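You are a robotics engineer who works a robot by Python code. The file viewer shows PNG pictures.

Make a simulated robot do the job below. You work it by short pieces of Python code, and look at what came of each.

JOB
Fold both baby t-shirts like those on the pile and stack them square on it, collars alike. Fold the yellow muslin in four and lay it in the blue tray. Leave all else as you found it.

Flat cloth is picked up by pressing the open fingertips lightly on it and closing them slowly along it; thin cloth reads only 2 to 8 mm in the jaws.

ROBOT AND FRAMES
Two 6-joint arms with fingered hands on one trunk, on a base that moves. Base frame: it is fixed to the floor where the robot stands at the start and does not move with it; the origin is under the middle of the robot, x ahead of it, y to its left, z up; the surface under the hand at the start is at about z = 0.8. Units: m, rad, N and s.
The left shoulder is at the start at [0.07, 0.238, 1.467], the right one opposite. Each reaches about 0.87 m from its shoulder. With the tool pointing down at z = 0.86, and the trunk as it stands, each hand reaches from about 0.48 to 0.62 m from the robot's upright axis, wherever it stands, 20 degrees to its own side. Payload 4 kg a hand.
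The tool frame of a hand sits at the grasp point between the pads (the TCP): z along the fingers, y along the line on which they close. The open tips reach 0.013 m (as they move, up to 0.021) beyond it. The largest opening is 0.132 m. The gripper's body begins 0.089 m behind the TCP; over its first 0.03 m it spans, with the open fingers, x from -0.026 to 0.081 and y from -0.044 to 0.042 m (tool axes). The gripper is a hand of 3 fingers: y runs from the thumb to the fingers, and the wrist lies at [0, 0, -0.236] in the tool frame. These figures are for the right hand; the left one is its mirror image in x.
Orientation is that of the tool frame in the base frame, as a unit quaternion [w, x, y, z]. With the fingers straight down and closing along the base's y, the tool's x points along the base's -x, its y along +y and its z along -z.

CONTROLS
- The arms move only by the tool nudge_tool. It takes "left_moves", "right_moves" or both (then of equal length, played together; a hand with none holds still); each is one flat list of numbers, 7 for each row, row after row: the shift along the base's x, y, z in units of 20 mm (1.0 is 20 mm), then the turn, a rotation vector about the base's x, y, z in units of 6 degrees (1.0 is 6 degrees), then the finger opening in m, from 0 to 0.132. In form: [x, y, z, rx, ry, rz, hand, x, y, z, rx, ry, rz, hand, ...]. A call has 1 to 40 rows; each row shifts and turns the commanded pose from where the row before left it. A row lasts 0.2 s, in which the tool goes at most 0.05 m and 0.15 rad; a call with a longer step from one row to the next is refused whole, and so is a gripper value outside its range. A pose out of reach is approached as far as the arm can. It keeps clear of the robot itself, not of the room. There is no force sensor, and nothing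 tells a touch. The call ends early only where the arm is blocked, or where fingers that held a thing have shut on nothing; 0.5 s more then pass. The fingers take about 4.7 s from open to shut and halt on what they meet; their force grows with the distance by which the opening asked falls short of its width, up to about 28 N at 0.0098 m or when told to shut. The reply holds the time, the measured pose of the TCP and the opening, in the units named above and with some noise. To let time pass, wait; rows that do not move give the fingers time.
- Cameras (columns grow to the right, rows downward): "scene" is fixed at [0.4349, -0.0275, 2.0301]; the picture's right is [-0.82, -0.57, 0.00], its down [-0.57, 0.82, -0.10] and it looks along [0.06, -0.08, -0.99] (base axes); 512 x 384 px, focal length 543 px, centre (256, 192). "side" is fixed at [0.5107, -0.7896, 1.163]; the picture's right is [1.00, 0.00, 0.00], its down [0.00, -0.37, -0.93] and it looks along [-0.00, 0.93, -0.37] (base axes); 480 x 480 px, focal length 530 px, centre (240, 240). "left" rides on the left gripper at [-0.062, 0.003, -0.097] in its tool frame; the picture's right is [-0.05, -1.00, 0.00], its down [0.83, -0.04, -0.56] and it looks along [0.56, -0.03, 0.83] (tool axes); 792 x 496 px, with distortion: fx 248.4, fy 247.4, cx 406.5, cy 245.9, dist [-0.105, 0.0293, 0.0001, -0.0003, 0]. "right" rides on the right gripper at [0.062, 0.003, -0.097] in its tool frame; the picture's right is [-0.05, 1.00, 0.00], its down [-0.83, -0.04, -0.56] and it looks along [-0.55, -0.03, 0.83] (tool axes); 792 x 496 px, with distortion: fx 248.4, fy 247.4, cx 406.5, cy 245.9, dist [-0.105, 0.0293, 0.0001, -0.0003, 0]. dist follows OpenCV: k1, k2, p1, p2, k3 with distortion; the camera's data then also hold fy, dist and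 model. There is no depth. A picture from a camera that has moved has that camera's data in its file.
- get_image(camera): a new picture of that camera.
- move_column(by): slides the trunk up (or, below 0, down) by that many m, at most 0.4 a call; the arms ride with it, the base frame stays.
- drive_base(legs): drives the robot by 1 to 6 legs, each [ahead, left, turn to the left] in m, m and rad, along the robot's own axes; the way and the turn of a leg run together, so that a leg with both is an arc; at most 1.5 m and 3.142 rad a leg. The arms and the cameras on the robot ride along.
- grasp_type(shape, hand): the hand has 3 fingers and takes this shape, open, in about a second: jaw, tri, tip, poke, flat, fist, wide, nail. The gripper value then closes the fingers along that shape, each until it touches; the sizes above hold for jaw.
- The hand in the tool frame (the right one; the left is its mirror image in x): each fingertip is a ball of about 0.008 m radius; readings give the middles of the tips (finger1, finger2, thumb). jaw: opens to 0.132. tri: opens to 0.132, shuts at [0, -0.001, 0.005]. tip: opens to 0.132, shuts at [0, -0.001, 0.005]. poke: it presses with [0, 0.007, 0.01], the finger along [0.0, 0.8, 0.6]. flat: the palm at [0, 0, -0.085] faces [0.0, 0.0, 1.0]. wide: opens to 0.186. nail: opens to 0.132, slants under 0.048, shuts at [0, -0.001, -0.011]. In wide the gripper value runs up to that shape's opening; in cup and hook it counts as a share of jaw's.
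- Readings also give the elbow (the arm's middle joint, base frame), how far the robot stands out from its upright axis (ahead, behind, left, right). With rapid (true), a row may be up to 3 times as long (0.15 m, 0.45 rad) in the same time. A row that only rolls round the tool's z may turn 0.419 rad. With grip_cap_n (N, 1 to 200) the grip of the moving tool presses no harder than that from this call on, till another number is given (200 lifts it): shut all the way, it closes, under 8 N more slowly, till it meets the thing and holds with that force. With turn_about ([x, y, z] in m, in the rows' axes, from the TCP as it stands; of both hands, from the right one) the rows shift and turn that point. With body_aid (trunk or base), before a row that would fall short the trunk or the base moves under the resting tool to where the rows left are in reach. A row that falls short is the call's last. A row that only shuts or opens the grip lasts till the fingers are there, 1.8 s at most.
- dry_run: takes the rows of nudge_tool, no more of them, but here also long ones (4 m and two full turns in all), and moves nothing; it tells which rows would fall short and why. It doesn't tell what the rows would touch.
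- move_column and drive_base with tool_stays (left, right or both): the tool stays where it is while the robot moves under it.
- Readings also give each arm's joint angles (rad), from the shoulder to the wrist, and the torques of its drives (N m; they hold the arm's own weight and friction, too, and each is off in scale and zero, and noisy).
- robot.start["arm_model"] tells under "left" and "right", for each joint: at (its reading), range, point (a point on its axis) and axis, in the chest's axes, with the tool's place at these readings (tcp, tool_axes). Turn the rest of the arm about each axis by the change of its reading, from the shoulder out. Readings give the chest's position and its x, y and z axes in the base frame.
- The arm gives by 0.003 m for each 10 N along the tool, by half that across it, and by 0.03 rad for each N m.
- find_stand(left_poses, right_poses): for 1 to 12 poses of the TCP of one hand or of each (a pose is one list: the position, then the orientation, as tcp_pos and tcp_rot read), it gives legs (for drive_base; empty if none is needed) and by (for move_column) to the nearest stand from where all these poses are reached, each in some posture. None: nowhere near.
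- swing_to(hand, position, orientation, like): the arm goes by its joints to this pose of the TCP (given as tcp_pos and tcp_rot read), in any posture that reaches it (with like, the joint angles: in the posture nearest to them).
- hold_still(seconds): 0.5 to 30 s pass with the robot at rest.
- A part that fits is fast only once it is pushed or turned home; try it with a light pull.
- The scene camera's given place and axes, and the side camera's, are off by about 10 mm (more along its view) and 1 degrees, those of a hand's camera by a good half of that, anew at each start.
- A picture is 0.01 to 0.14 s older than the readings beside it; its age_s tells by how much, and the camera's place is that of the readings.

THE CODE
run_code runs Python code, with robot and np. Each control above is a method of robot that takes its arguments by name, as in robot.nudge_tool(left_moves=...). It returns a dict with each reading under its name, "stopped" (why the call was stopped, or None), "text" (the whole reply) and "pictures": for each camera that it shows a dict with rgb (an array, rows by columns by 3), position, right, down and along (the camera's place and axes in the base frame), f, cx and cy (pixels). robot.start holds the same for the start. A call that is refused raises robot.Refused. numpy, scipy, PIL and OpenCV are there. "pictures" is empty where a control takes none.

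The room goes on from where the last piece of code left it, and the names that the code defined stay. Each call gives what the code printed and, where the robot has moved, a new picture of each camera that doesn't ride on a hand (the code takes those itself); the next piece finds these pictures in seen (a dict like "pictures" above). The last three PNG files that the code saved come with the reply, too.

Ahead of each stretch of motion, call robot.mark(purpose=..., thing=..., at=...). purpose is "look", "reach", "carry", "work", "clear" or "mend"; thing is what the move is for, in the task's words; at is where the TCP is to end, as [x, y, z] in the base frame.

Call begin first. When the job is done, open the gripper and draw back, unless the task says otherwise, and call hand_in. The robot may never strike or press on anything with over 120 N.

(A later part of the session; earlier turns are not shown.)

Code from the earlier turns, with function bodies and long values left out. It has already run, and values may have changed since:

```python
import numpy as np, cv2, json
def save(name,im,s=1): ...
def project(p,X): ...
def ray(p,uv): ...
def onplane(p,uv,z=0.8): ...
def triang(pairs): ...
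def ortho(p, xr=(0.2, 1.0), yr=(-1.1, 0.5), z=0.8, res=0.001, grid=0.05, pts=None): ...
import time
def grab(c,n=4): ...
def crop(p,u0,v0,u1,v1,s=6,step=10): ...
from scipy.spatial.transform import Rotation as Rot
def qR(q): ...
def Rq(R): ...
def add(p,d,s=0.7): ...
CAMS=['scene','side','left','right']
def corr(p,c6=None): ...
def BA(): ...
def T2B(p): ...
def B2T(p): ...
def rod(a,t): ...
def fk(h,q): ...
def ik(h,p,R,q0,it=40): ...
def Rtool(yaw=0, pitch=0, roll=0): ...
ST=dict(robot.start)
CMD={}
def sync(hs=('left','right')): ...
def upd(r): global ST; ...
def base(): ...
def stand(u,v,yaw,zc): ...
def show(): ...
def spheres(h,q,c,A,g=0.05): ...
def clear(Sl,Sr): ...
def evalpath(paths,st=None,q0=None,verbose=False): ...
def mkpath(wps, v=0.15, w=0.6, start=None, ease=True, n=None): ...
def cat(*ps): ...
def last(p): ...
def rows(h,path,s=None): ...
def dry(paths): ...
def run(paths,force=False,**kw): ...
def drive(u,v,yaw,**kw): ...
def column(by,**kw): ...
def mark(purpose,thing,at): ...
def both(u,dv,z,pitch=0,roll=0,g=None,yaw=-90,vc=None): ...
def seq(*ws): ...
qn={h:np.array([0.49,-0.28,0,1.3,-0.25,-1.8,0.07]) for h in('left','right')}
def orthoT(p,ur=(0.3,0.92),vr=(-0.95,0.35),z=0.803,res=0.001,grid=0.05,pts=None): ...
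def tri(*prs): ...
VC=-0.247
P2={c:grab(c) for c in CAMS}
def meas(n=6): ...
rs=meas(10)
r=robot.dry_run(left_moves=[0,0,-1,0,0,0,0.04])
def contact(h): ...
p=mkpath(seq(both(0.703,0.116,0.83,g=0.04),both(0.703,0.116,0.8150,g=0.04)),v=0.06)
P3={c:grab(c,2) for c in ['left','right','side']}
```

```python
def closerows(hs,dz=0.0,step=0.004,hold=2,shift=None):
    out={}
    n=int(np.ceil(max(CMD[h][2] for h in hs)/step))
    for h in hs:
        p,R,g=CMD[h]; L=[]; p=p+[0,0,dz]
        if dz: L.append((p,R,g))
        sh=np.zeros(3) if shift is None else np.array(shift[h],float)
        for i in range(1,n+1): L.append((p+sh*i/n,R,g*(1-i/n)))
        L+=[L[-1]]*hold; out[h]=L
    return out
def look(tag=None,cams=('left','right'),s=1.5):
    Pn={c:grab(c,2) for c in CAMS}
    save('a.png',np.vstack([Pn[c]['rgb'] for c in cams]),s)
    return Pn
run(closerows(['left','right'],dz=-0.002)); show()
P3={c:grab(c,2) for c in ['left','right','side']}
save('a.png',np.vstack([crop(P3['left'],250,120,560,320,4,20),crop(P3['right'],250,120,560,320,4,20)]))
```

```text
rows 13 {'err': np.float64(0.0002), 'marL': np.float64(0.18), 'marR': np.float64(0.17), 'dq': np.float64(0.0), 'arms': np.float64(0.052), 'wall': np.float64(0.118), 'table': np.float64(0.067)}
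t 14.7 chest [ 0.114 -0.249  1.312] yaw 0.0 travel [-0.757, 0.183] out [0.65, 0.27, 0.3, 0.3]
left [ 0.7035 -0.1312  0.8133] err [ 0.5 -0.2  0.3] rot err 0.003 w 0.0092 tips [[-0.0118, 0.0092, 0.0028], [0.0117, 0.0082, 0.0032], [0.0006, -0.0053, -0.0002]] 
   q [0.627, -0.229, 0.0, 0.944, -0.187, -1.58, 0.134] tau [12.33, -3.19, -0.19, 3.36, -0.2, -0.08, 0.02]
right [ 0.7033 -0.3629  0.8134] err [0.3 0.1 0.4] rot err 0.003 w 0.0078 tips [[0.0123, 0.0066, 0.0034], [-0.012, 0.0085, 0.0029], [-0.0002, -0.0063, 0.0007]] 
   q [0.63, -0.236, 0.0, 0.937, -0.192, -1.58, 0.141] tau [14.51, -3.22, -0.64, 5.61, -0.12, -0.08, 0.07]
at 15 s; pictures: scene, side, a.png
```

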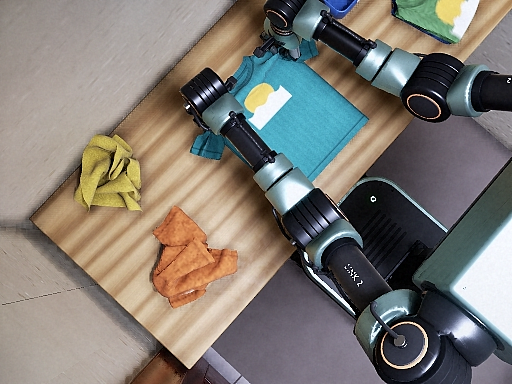

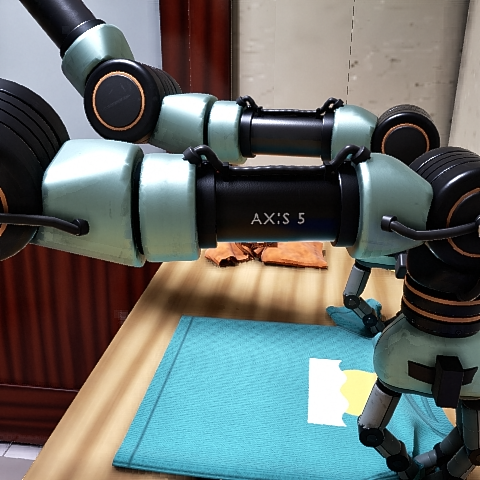

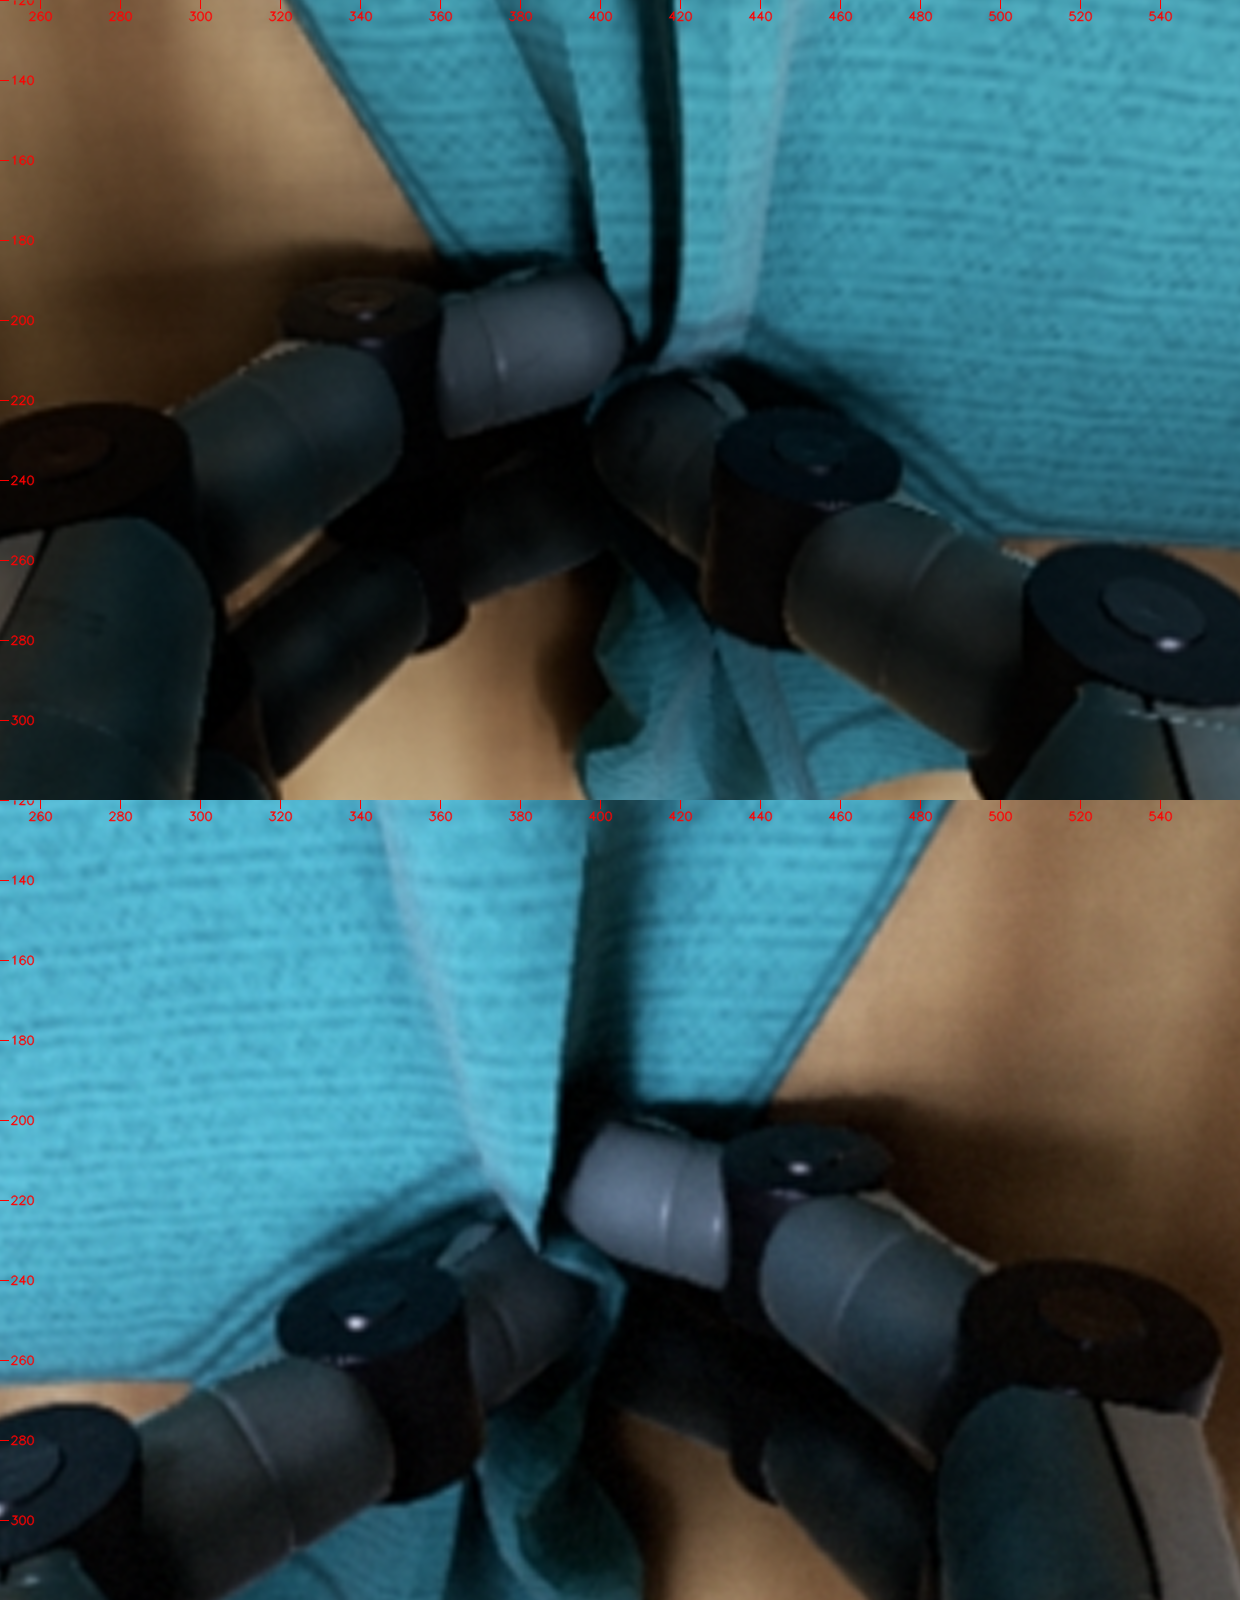

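```python
mark('work','teal baby t-shirt',[0.77,VC+0.116,1.17])
column(0.18); show()
if min(ST['left_gripper_width'],ST['right_gripper_width'])>0.002:
    p=mkpath(seq(both(0.75,0.116,1.08,8,4),both(0.775,0.116,1.165,18,8)),v=0.15)
    print(dry(p)); run(p); show()
Pn=look()
save('b.png',Pn['side']['rgb'],2)
```

```text
t 17.5 chest [ 0.116 -0.249  1.491] yaw 0.0 travel [-0.937, 0.003] out [0.65, 0.27, 0.3, 0.3]
left [ 0.704  -0.1312  0.9914] err [0. 0. 0.] rot err 0.000 w 0.0088 tips [[-0.0118, 0.0092, 0.0028], [0.0117, 0.0082, 0.0032], [0.0006, -0.0053, -0.0002]] 
   q [0.625, -0.23, 0.0, 0.946, -0.188, -1.58, 0.136] tau [13.9, -4.54, -0.07, 4.44, -0.28, -0.08, -0.07]
right [ 0.7038 -0.3635  0.9917] err [0. 0. 0.] rot err 0.000 w 0.0053 tips [[0.0123, 0.0066, 0.0034], [-0.0118, 0.0073, 0.0036], [-0.0002, -0.0063, 0.0007]] 
   q [0.628, -0.236, 0.0, 0.941, -0.192, -1.58, 0.141] tau [14.71, -3.58, -0.12, 6.21, -0.25, -0.11, 0.01]
every row is in reach
left fingertips at the last pose, as now bent (base frame): [[0.762, -0.233, 1.167], [0.764, -0.209, 1.163], [0.75, -0.22, 1.164]]
right fingertips at the last pose, as now bent (base frame): [[0.735, -0.439, 1.166], [0.734, -0.463, 1.162], [0.722, -0.45, 1.163]]
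rows 8 {'err': np.float64(0.0001), 'marL': np.float64(0.18), 'marR': np.float64(0.17), 'dq': np.float64(0.07), 'arms': np.float64(0.054), 'wall': np.float64(0.078), 'table': np.float64(0.257)}
t 20.2 chest [ 0.116 -0.249  1.491] yaw 0.0 travel [-0.937, 0.003] out [0.7, 0.27, 0.3, 0.3]
left [ 0.775  -0.1304  1.1654] err [0.  0.6 0.4] rot err 0.004 w 0.0071 tips [[-0.0115, 0.0077, 0.004], [0.0117, 0.0082, 0.0032], [0.0, -0.0043, 0.0]] 
   q [0.698, -0.211, 0.0, 1.349, -0.063, -1.726, 0.11] tau [14.82, -3.29, -0.14, 4.52, -0.13, 0.12, 0.06]
right [ 0.7753 -0.363   1.1661] err [0.3 0.  1.1] rot err 0.009 w 0.0053 tips [[0.0123, 0.0066, 0.0034], [-0.0118, 0.0073, 0.0036], [-0.0002, -0.0063, 0.0007]] 
   q [0.7, -0.222, 0.0, 1.346, -0.073, -1.724, 0.106] tau [15.65, -2.25, -0.49, 5.86, -0.01, 0.34, 0.07]
at 22 s; pictures: scene, side, a.png, b.png
```

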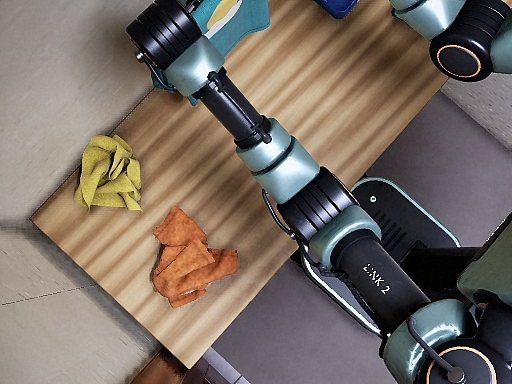

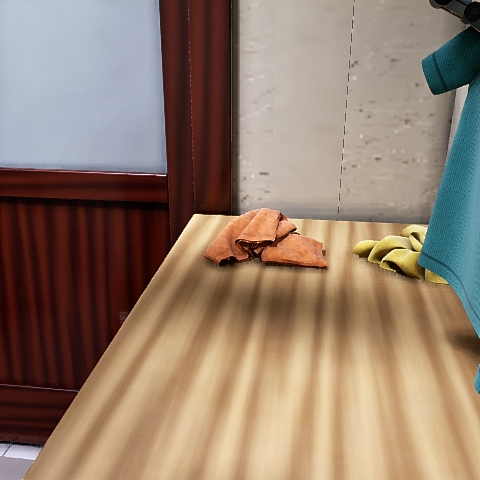

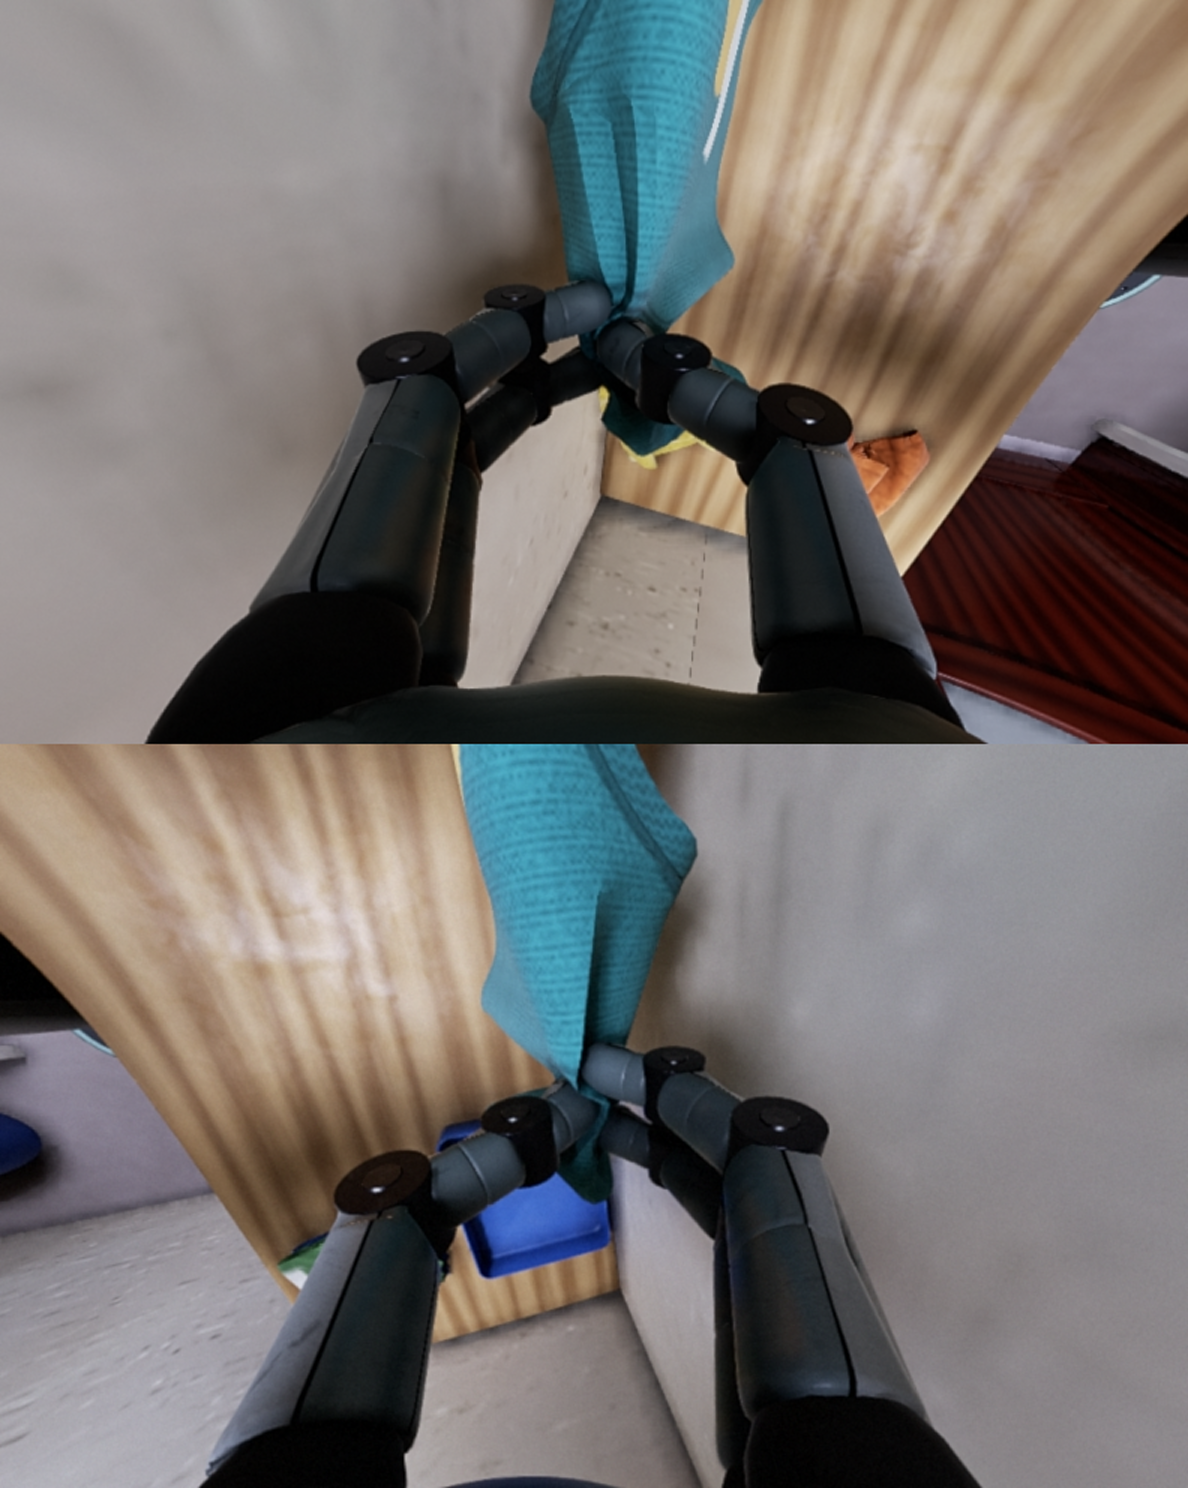

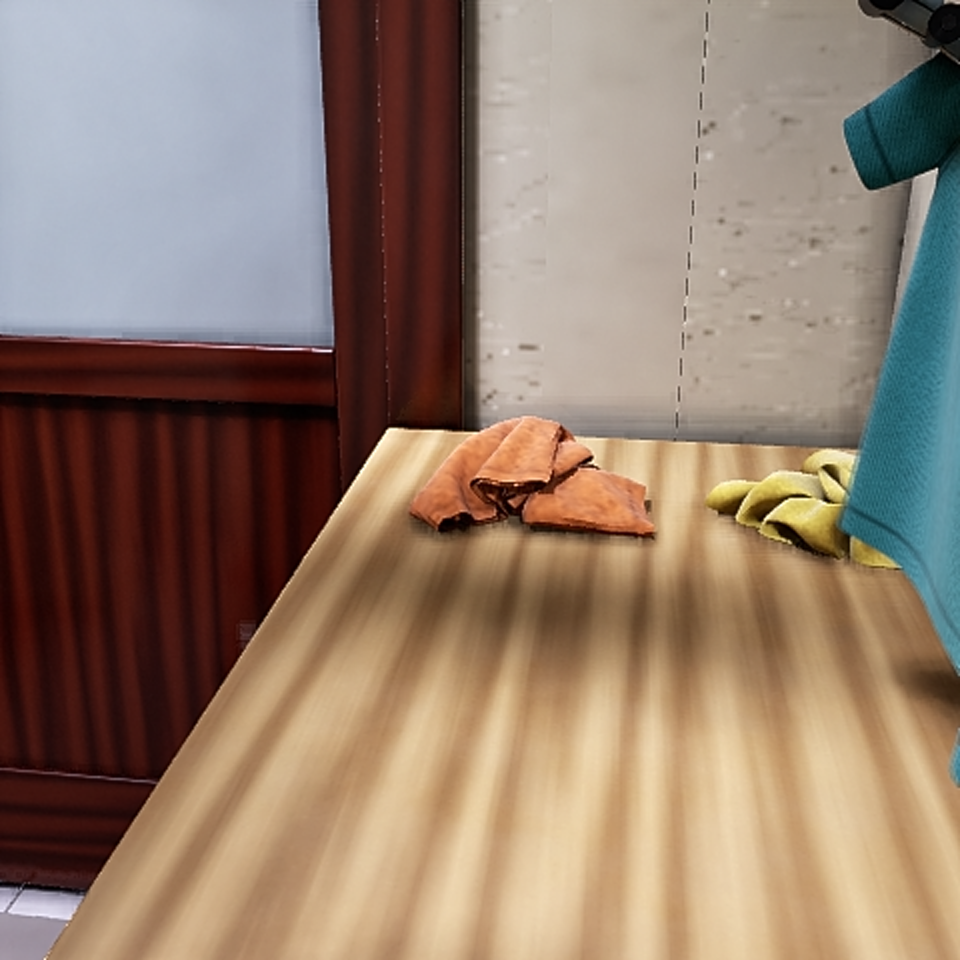

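```python
p=mkpath(seq(both(0.78,0.117,1.11,18,8),both(0.73,0.118,1.05,18,10),both(0.62,0.118,0.95,18,12),both(0.52,0.118,0.865,18,12),both(0.455,0.118,0.826,18,12)),v=0.17)
print(evalpath(p)[0]); t=dry(p); print(t)
if t.startswith('every'):
    mark('work','teal baby t-shirt',[0.455,VC+0.118,0.826])
    run(p); show()
    Pn=look(); save('b.png',Pn['side']['rgb'],2); save('c.png',orthoT(Pn['scene'],(0.3,0.9),(-0.6,0.1),res=0.0007))
```

```text
{'err': np.float64(0.0), 'marL': np.float64(0.19), 'marR': np.float64(0.18), 'dq': np.float64(0.11), 'arms': np.float64(0.082), 'wall': np.float64(0.073), 'table': np.float64(0.074)}
left hand would fall short: row 6, 7, 8, 9, 10, 11, 12, 13, 14, 15, 16 (row 6: the arm would meet the robot's body; short by 0.024 m and 0.0 rad; no clear posture reaches the last pose from here; it does with the base -0.1 m ahead and 0.0 to the left; it does with the tool turned by [0.035, 0.262, -0.052] rad about the base axes; with body_aid the robot looks for a place from which the rows are in reach)
right hand would fall short: row 5, 6, 7, 8, 9, 10, 11, 12, 13, 14, 15, 16 (row 5: the arm would meet the robot's body; short by 0.013 m and 0.0 rad; no clear posture reaches the last pose from here; it does with the base 0.071 m ahead and 0.071 to the left; it does with the tool turned by [0.192, 0.157, 0.087] rad about the base axes; with body_aid the robot looks for a place from which the rows are in reach)
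left fingertips at the last pose, as now bent (base frame): [[0.444, -0.194, 0.828], [0.447, -0.17, 0.824], [0.433, -0.181, 0.825]]
right fingertips at the last pose, as now bent (base frame): [[0.417, -0.404, 0.828], [0.416, -0.428, 0.823], [0.404, -0.414, 0.824]]
at 22 s; pictures: scene, side
```

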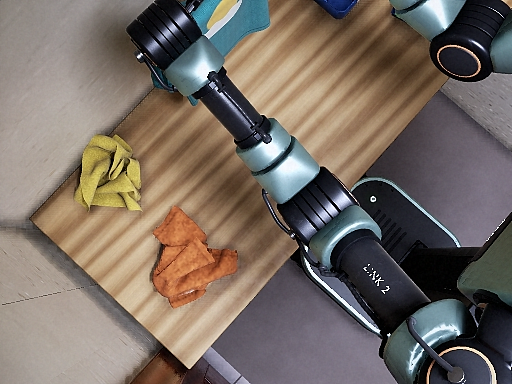

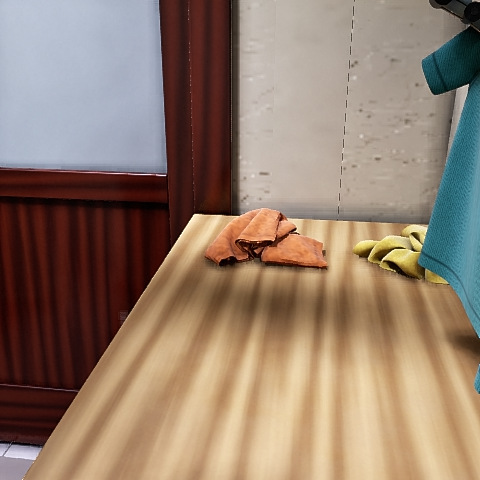

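```python
def dryq(h,q):
    c,A=base(); p,R,_,_=fk(h,q); t=robot.dry_run(**{h+'_moves':rows(h,[(c+A@p,A@R,0.0)])})['text']
    return t
t0=time.time()
LIM={}
for h in ['left','right']:
  for q3 in [1.0,1.7]:
    s=''
    for q0 in [-0.6,-0.3,0,0.2,0.4,0.6,0.8,1.0]:
        lo,hi=-0.40,0.15
        if dryq(h,[q0,lo+0.01,0,q3,-0.2,-1.3,0.1]).startswith('every'): s+=' %.1f:free'%q0; continue
        for i in range(5):
            m=(lo+hi)/2
            if dryq(h,[q0,m,0,q3,-0.2,-1.3,0.1]).startswith('every'): hi=m
            else: lo=m
        s+=' %.1f:%.2f'%(q0,hi)
    print(h,q3,s,round(time.time()-t0))
```

```text
left 1.0  -0.6:0.15 -0.3:0.10 0.0:-0.02 0.2:-0.11 0.4:-0.19 0.6:-0.26 0.8:-0.31 1.0:-0.37 6
left 1.7  -0.6:0.15 -0.3:0.03 0.0:-0.09 0.2:-0.14 0.4:-0.19 0.6:-0.26 0.8:-0.31 1.0:-0.35 10
right 1.0  -0.6:0.15 -0.3:0.15 0.0:0.03 0.2:-0.07 0.4:-0.16 0.6:-0.25 0.8:-0.30 1.0:-0.33 16
right 1.7  -0.6:0.15 -0.3:0.10 0.0:-0.04 0.2:-0.12 0.4:-0.18 0.6:-0.25 0.8:-0.30 1.0:-0.31 20
at 22 s; pictures: scene, side
```

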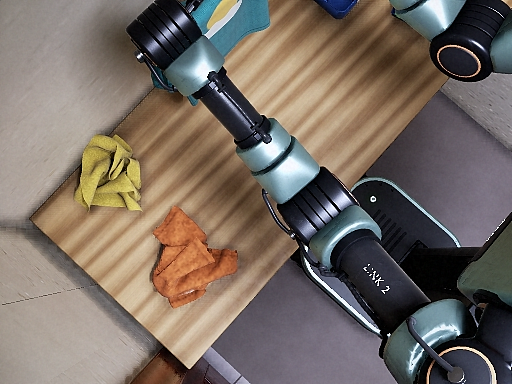

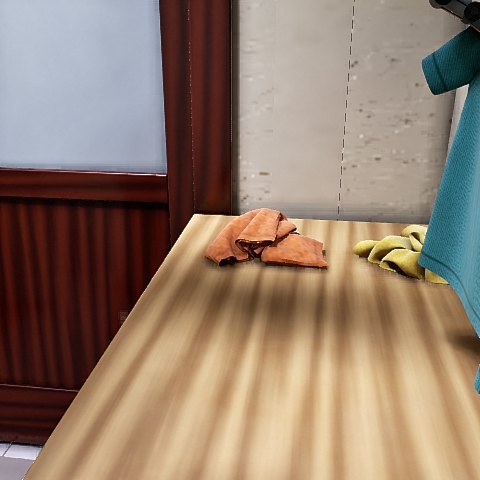

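```python
_ik=ik
def bodymar(q): return q[1]-np.interp(q[0],[-0.6,-0.3,0,0.2,0.4,0.6,0.8,1.0,1.4],[0.25,0.14,0.02,-0.075,-0.165,-0.25,-0.30,-0.33,-0.36])
def ik(h,p,R,q0,it=40):
    q,e,m=_ik(h,p,R,q0,it); return q,e,min(m,bodymar(q))
for u,z in [(0.73,1.05),(0.62,0.95),(0.52,0.865),(0.455,0.826)]:
    for pitch in [-15,0,15]:
        s=''
        for roll in [0,10,20,25,30,35]:
            ev,q=evalpath(seq(both(u,0.118,z,pitch,roll,g=0.0)),None,qn); s+=' %d:%.2f%s'%(roll,ev['marR'],'!' if ev['err']>0.002 else '')
        print(u,z,pitch,s)
p=mkpath(seq(both(0.78,0.117,1.11,16,8),both(0.73,0.118,1.05,10,12),both(0.62,0.118,0.95,3,22),both(0.52,0.118,0.865,0,28),both(0.455,0.118,0.828,0,30)),v=0.17)
print(evalpath(p)[0]); t=dry(p); print(t)
```

```text
0.73 1.05 -15  0:0.14! 10:0.20! 20:0.10! 25:0.00! 30:0.00! 35:0.00!
0.73 1.05 0  0:0.06 10:0.13 20:0.20 25:0.24 30:0.27 35:0.30
0.73 1.05 15  0:-0.07 10:0.01 20:0.10 25:0.14 30:0.18 35:0.21
0.62 0.95 -15  0:0.01 10:0.07 20:0.14 25:0.18 30:0.22 35:0.26
0.62 0.95 0  0:-0.15 10:-0.07 20:0.03 25:0.07 30:0.11 35:0.15
0.62 0.95 15  0:-0.30 10:-0.20 20:-0.09 25:-0.04 30:0.01 35:0.05
0.52 0.865 -15  0:-0.15 10:-0.08 20:0.00 25:0.04 30:0.08 35:0.12
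0.52 0.865 0  0:-0.31 10:-0.22 20:-0.11 25:-0.06 30:-0.01 35:0.03
0.52 0.865 15  0:-0.43 10:-0.33 20:-0.21 25:-0.15 30:-0.10 35:-0.05
0.455 0.826 -15  0:-0.25 10:-0.17 20:-0.09 25:-0.04 30:0.00 35:0.05
0.455 0.826 0  0:-0.39 10:-0.29 20:-0.18 25:-0.13 30:-0.08 35:-0.03
0.455 0.826 15  0:-0.49 10:-0.38 20:-0.27 25:-0.21 30:-0.16 35:-0.11
{'err': np.float64(0.0), 'marL': np.float64(-0.07), 'marR': np.float64(-0.08), 'dq': np.float64(0.08), 'arms': np.float64(0.082), 'wall': np.float64(0.072), 'table': np.float64(0.07)}
every row is in reach
left fingertips at the last pose, as now bent (base frame): [[0.443, -0.194, 0.831], [0.446, -0.173, 0.82], [0.433, -0.18, 0.829]]
right fingertips at the last pose, as now bent (base frame): [[0.416, -0.404, 0.832], [0.415, -0.425, 0.819], [0.403, -0.414, 0.828]]
at 22 s; pictures: scene, side
```

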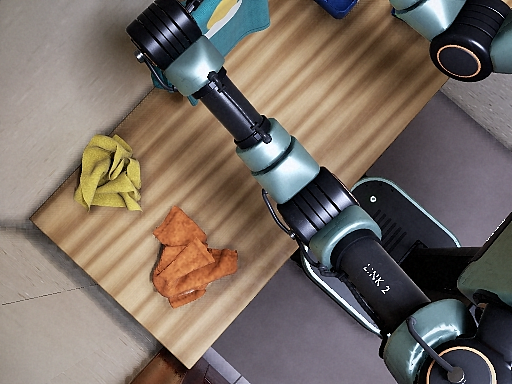

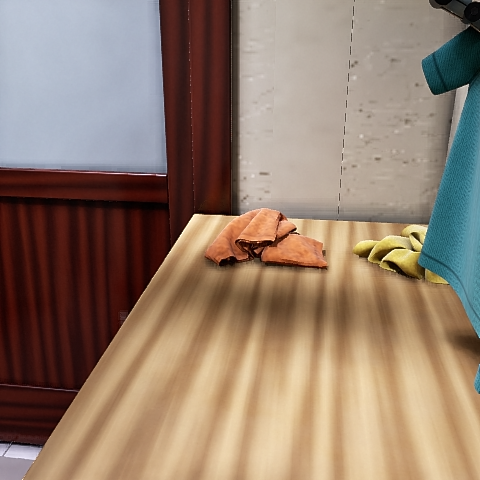

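```python
mark('work','teal baby t-shirt',[0.455,VC+0.118,0.828])
run(p); show()
Pn=look(); save('b.png',Pn['side']['rgb'],2); save('c.png',orthoT(Pn['scene'],(0.3,0.9),(-0.6,0.1),res=0.0007))
```

```text
rows 16 {'err': np.float64(0.0), 'marL': np.float64(-0.07), 'marR': np.float64(-0.08), 'dq': np.float64(0.08), 'arms': np.float64(0.082), 'wall': np.float64(0.072), 'table': np.float64(0.07)}
t 25.5 chest [ 0.113 -0.249  1.491] yaw 0.0 travel [-0.937, 0.003] out [0.4, 0.27, 0.29, 0.29]
left [ 0.4546 -0.1288  0.8289] err [-0.4  0.2  0.9] rot err 0.003 w 0.0069 tips [[-0.0115, 0.0077, 0.004], [0.0117, 0.0082, 0.0032], [0.0, -0.0043, 0.0]] 
   q [-0.138, 0.002, 0.0, 1.363, 0.552, -1.271, -0.182] tau [4.41, 0.88, -0.18, 3.88, 0.23, -0.09, 0.07]
right [ 0.4549 -0.3655  0.829 ] err [-0.1 -0.5  1. ] rot err 0.005 w 0.0053 tips [[0.0123, 0.0066, 0.0034], [-0.0118, 0.0073, 0.0036], [-0.0002, -0.0063, 0.0007]] 
   q [-0.141, -0.007, 0.0, 1.367, 0.541, -1.265, -0.18] tau [4.89, -0.1, -0.35, 5.34, 0.18, -0.14, 0.1]
at 26 s; pictures: scene, side, a.png, b.png, c.png
```

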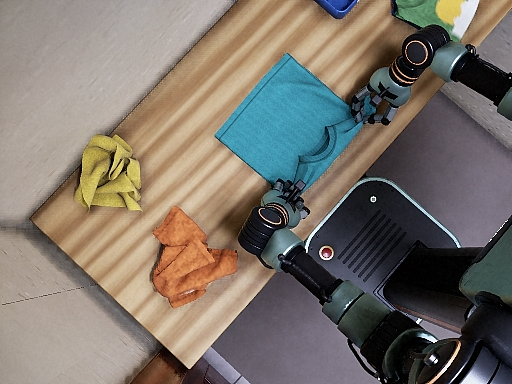

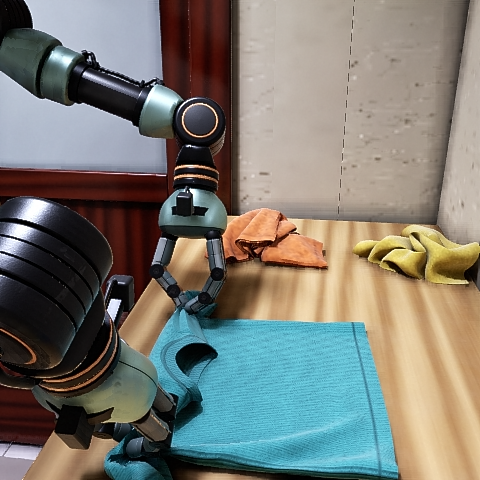

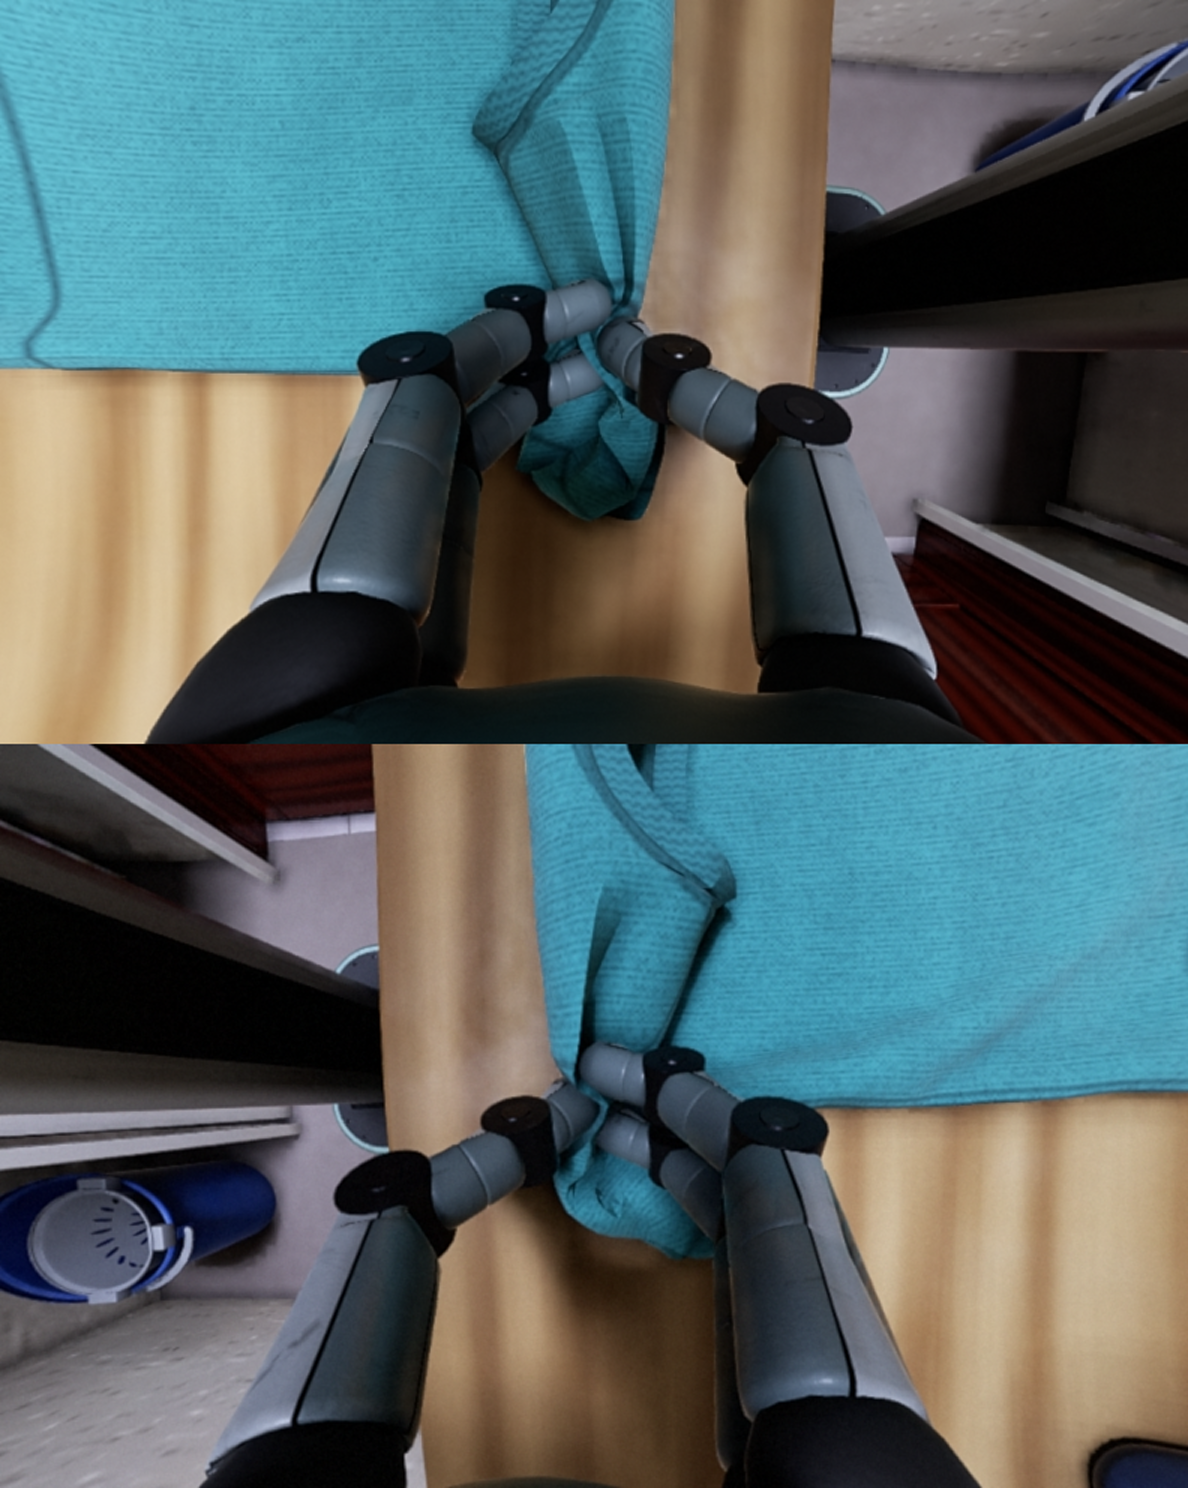

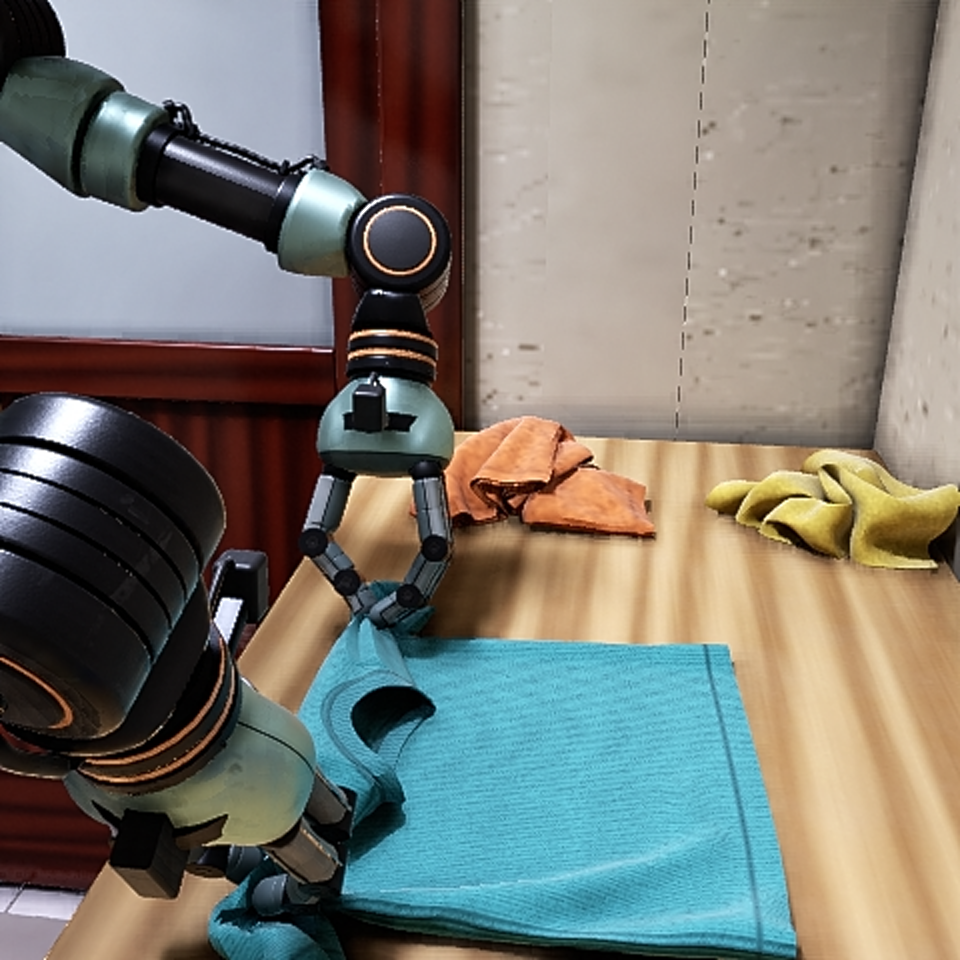

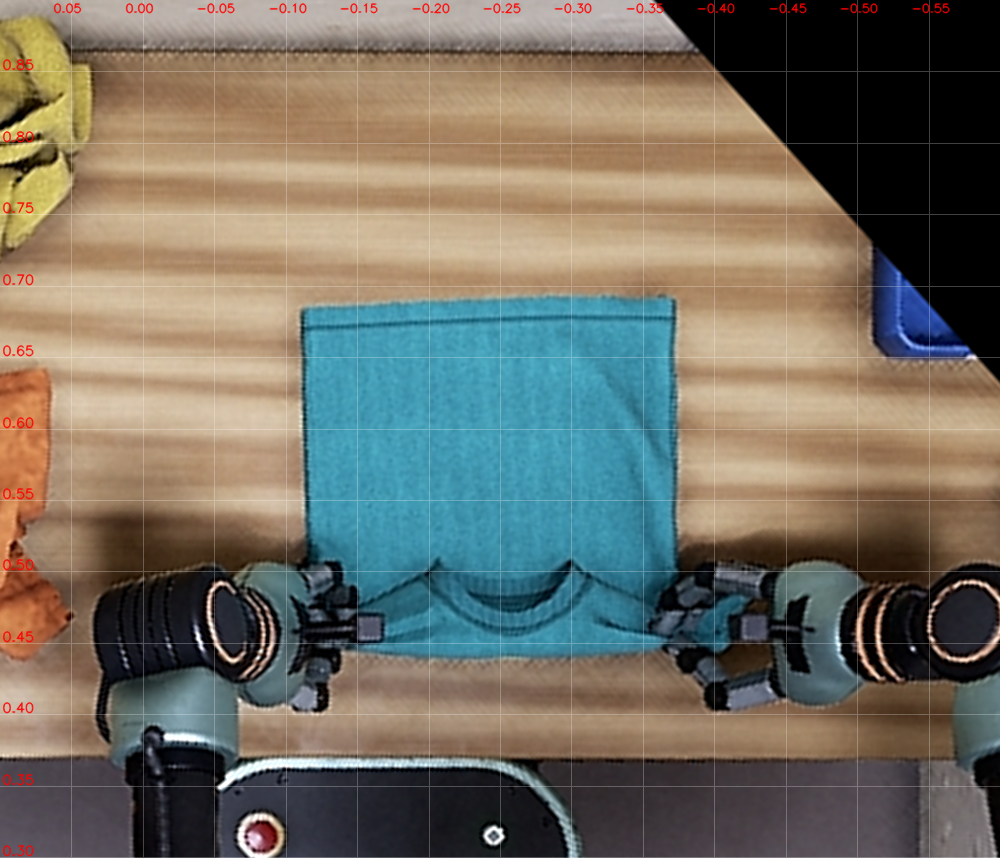

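```python
mark('clear','teal baby t-shirt',[0.45,VC+0.135,0.875])
p=cat(mkpath(seq(both(0.452,0.119,0.828,0,30,g=0.03)),ease=False),mkpath(seq(both(0.45,0.14,0.875,0,28,g=0.04)),v=0.12,start=both(0.452,0.119,0.828,0,30,g=0.03)))
t=dry(p); print(t)
run(p); show()
Pn=look(); save('b.png',Pn['side']['rgb'],2); save('c.png',orthoT(Pn['scene'],(0.3,0.9),(-0.6,0.1),res=0.0007))
```

```text
every row is in reach
left fingertips at the last pose, as now bent (base frame): [[0.441, -0.172, 0.878], [0.443, -0.15, 0.867], [0.43, -0.158, 0.876]]
right fingertips at the last pose, as now bent (base frame): [[0.409, -0.425, 0.879], [0.408, -0.446, 0.867], [0.396, -0.435, 0.875]]
rows 9 {'err': np.float64(0.0001), 'marL': np.float64(-0.07), 'marR': np.float64(-0.08), 'dq': np.float64(0.08), 'arms': np.float64(0.179), 'wall': np.float64(0.253), 'table': np.float64(0.07)}
t 28.9 chest [ 0.113 -0.249  1.491] yaw 0.0 travel [-0.937, 0.003] out [0.4, 0.27, 0.31, 0.3]
left [ 0.4494 -0.1069  0.8761] err [-0.6  0.1  1.1] rot err 0.003 w 0.0395 tips [[-0.0116, 0.0279, 0.0044], [0.012, 0.028, 0.0058], [0.0007, -0.0287, 0.0042]] 
   q [-0.209, 0.047, 0.0, 1.597, 0.545, -1.408, -0.089] tau [4.22, 1.51, 0.09, 4.15, 0.57, -0.01, -0.01]
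right [ 0.4492 -0.3866  0.876 ] err [-0.8  0.4  1. ] rot err 0.002 w 0.0386 tips [[0.0125, 0.0276, 0.0059], [-0.0128, 0.0283, 0.0055], [-0.0001, -0.0289, 0.0038]] 
   q [-0.209, 0.031, 0.0, 1.599, 0.527, -1.41, -0.084] tau [4.69, -0.47, -0.44, 5.95, 0.38, -0.12, 0.09]
at 29 s; pictures: scene, side, a.png, b.png, c.png
```

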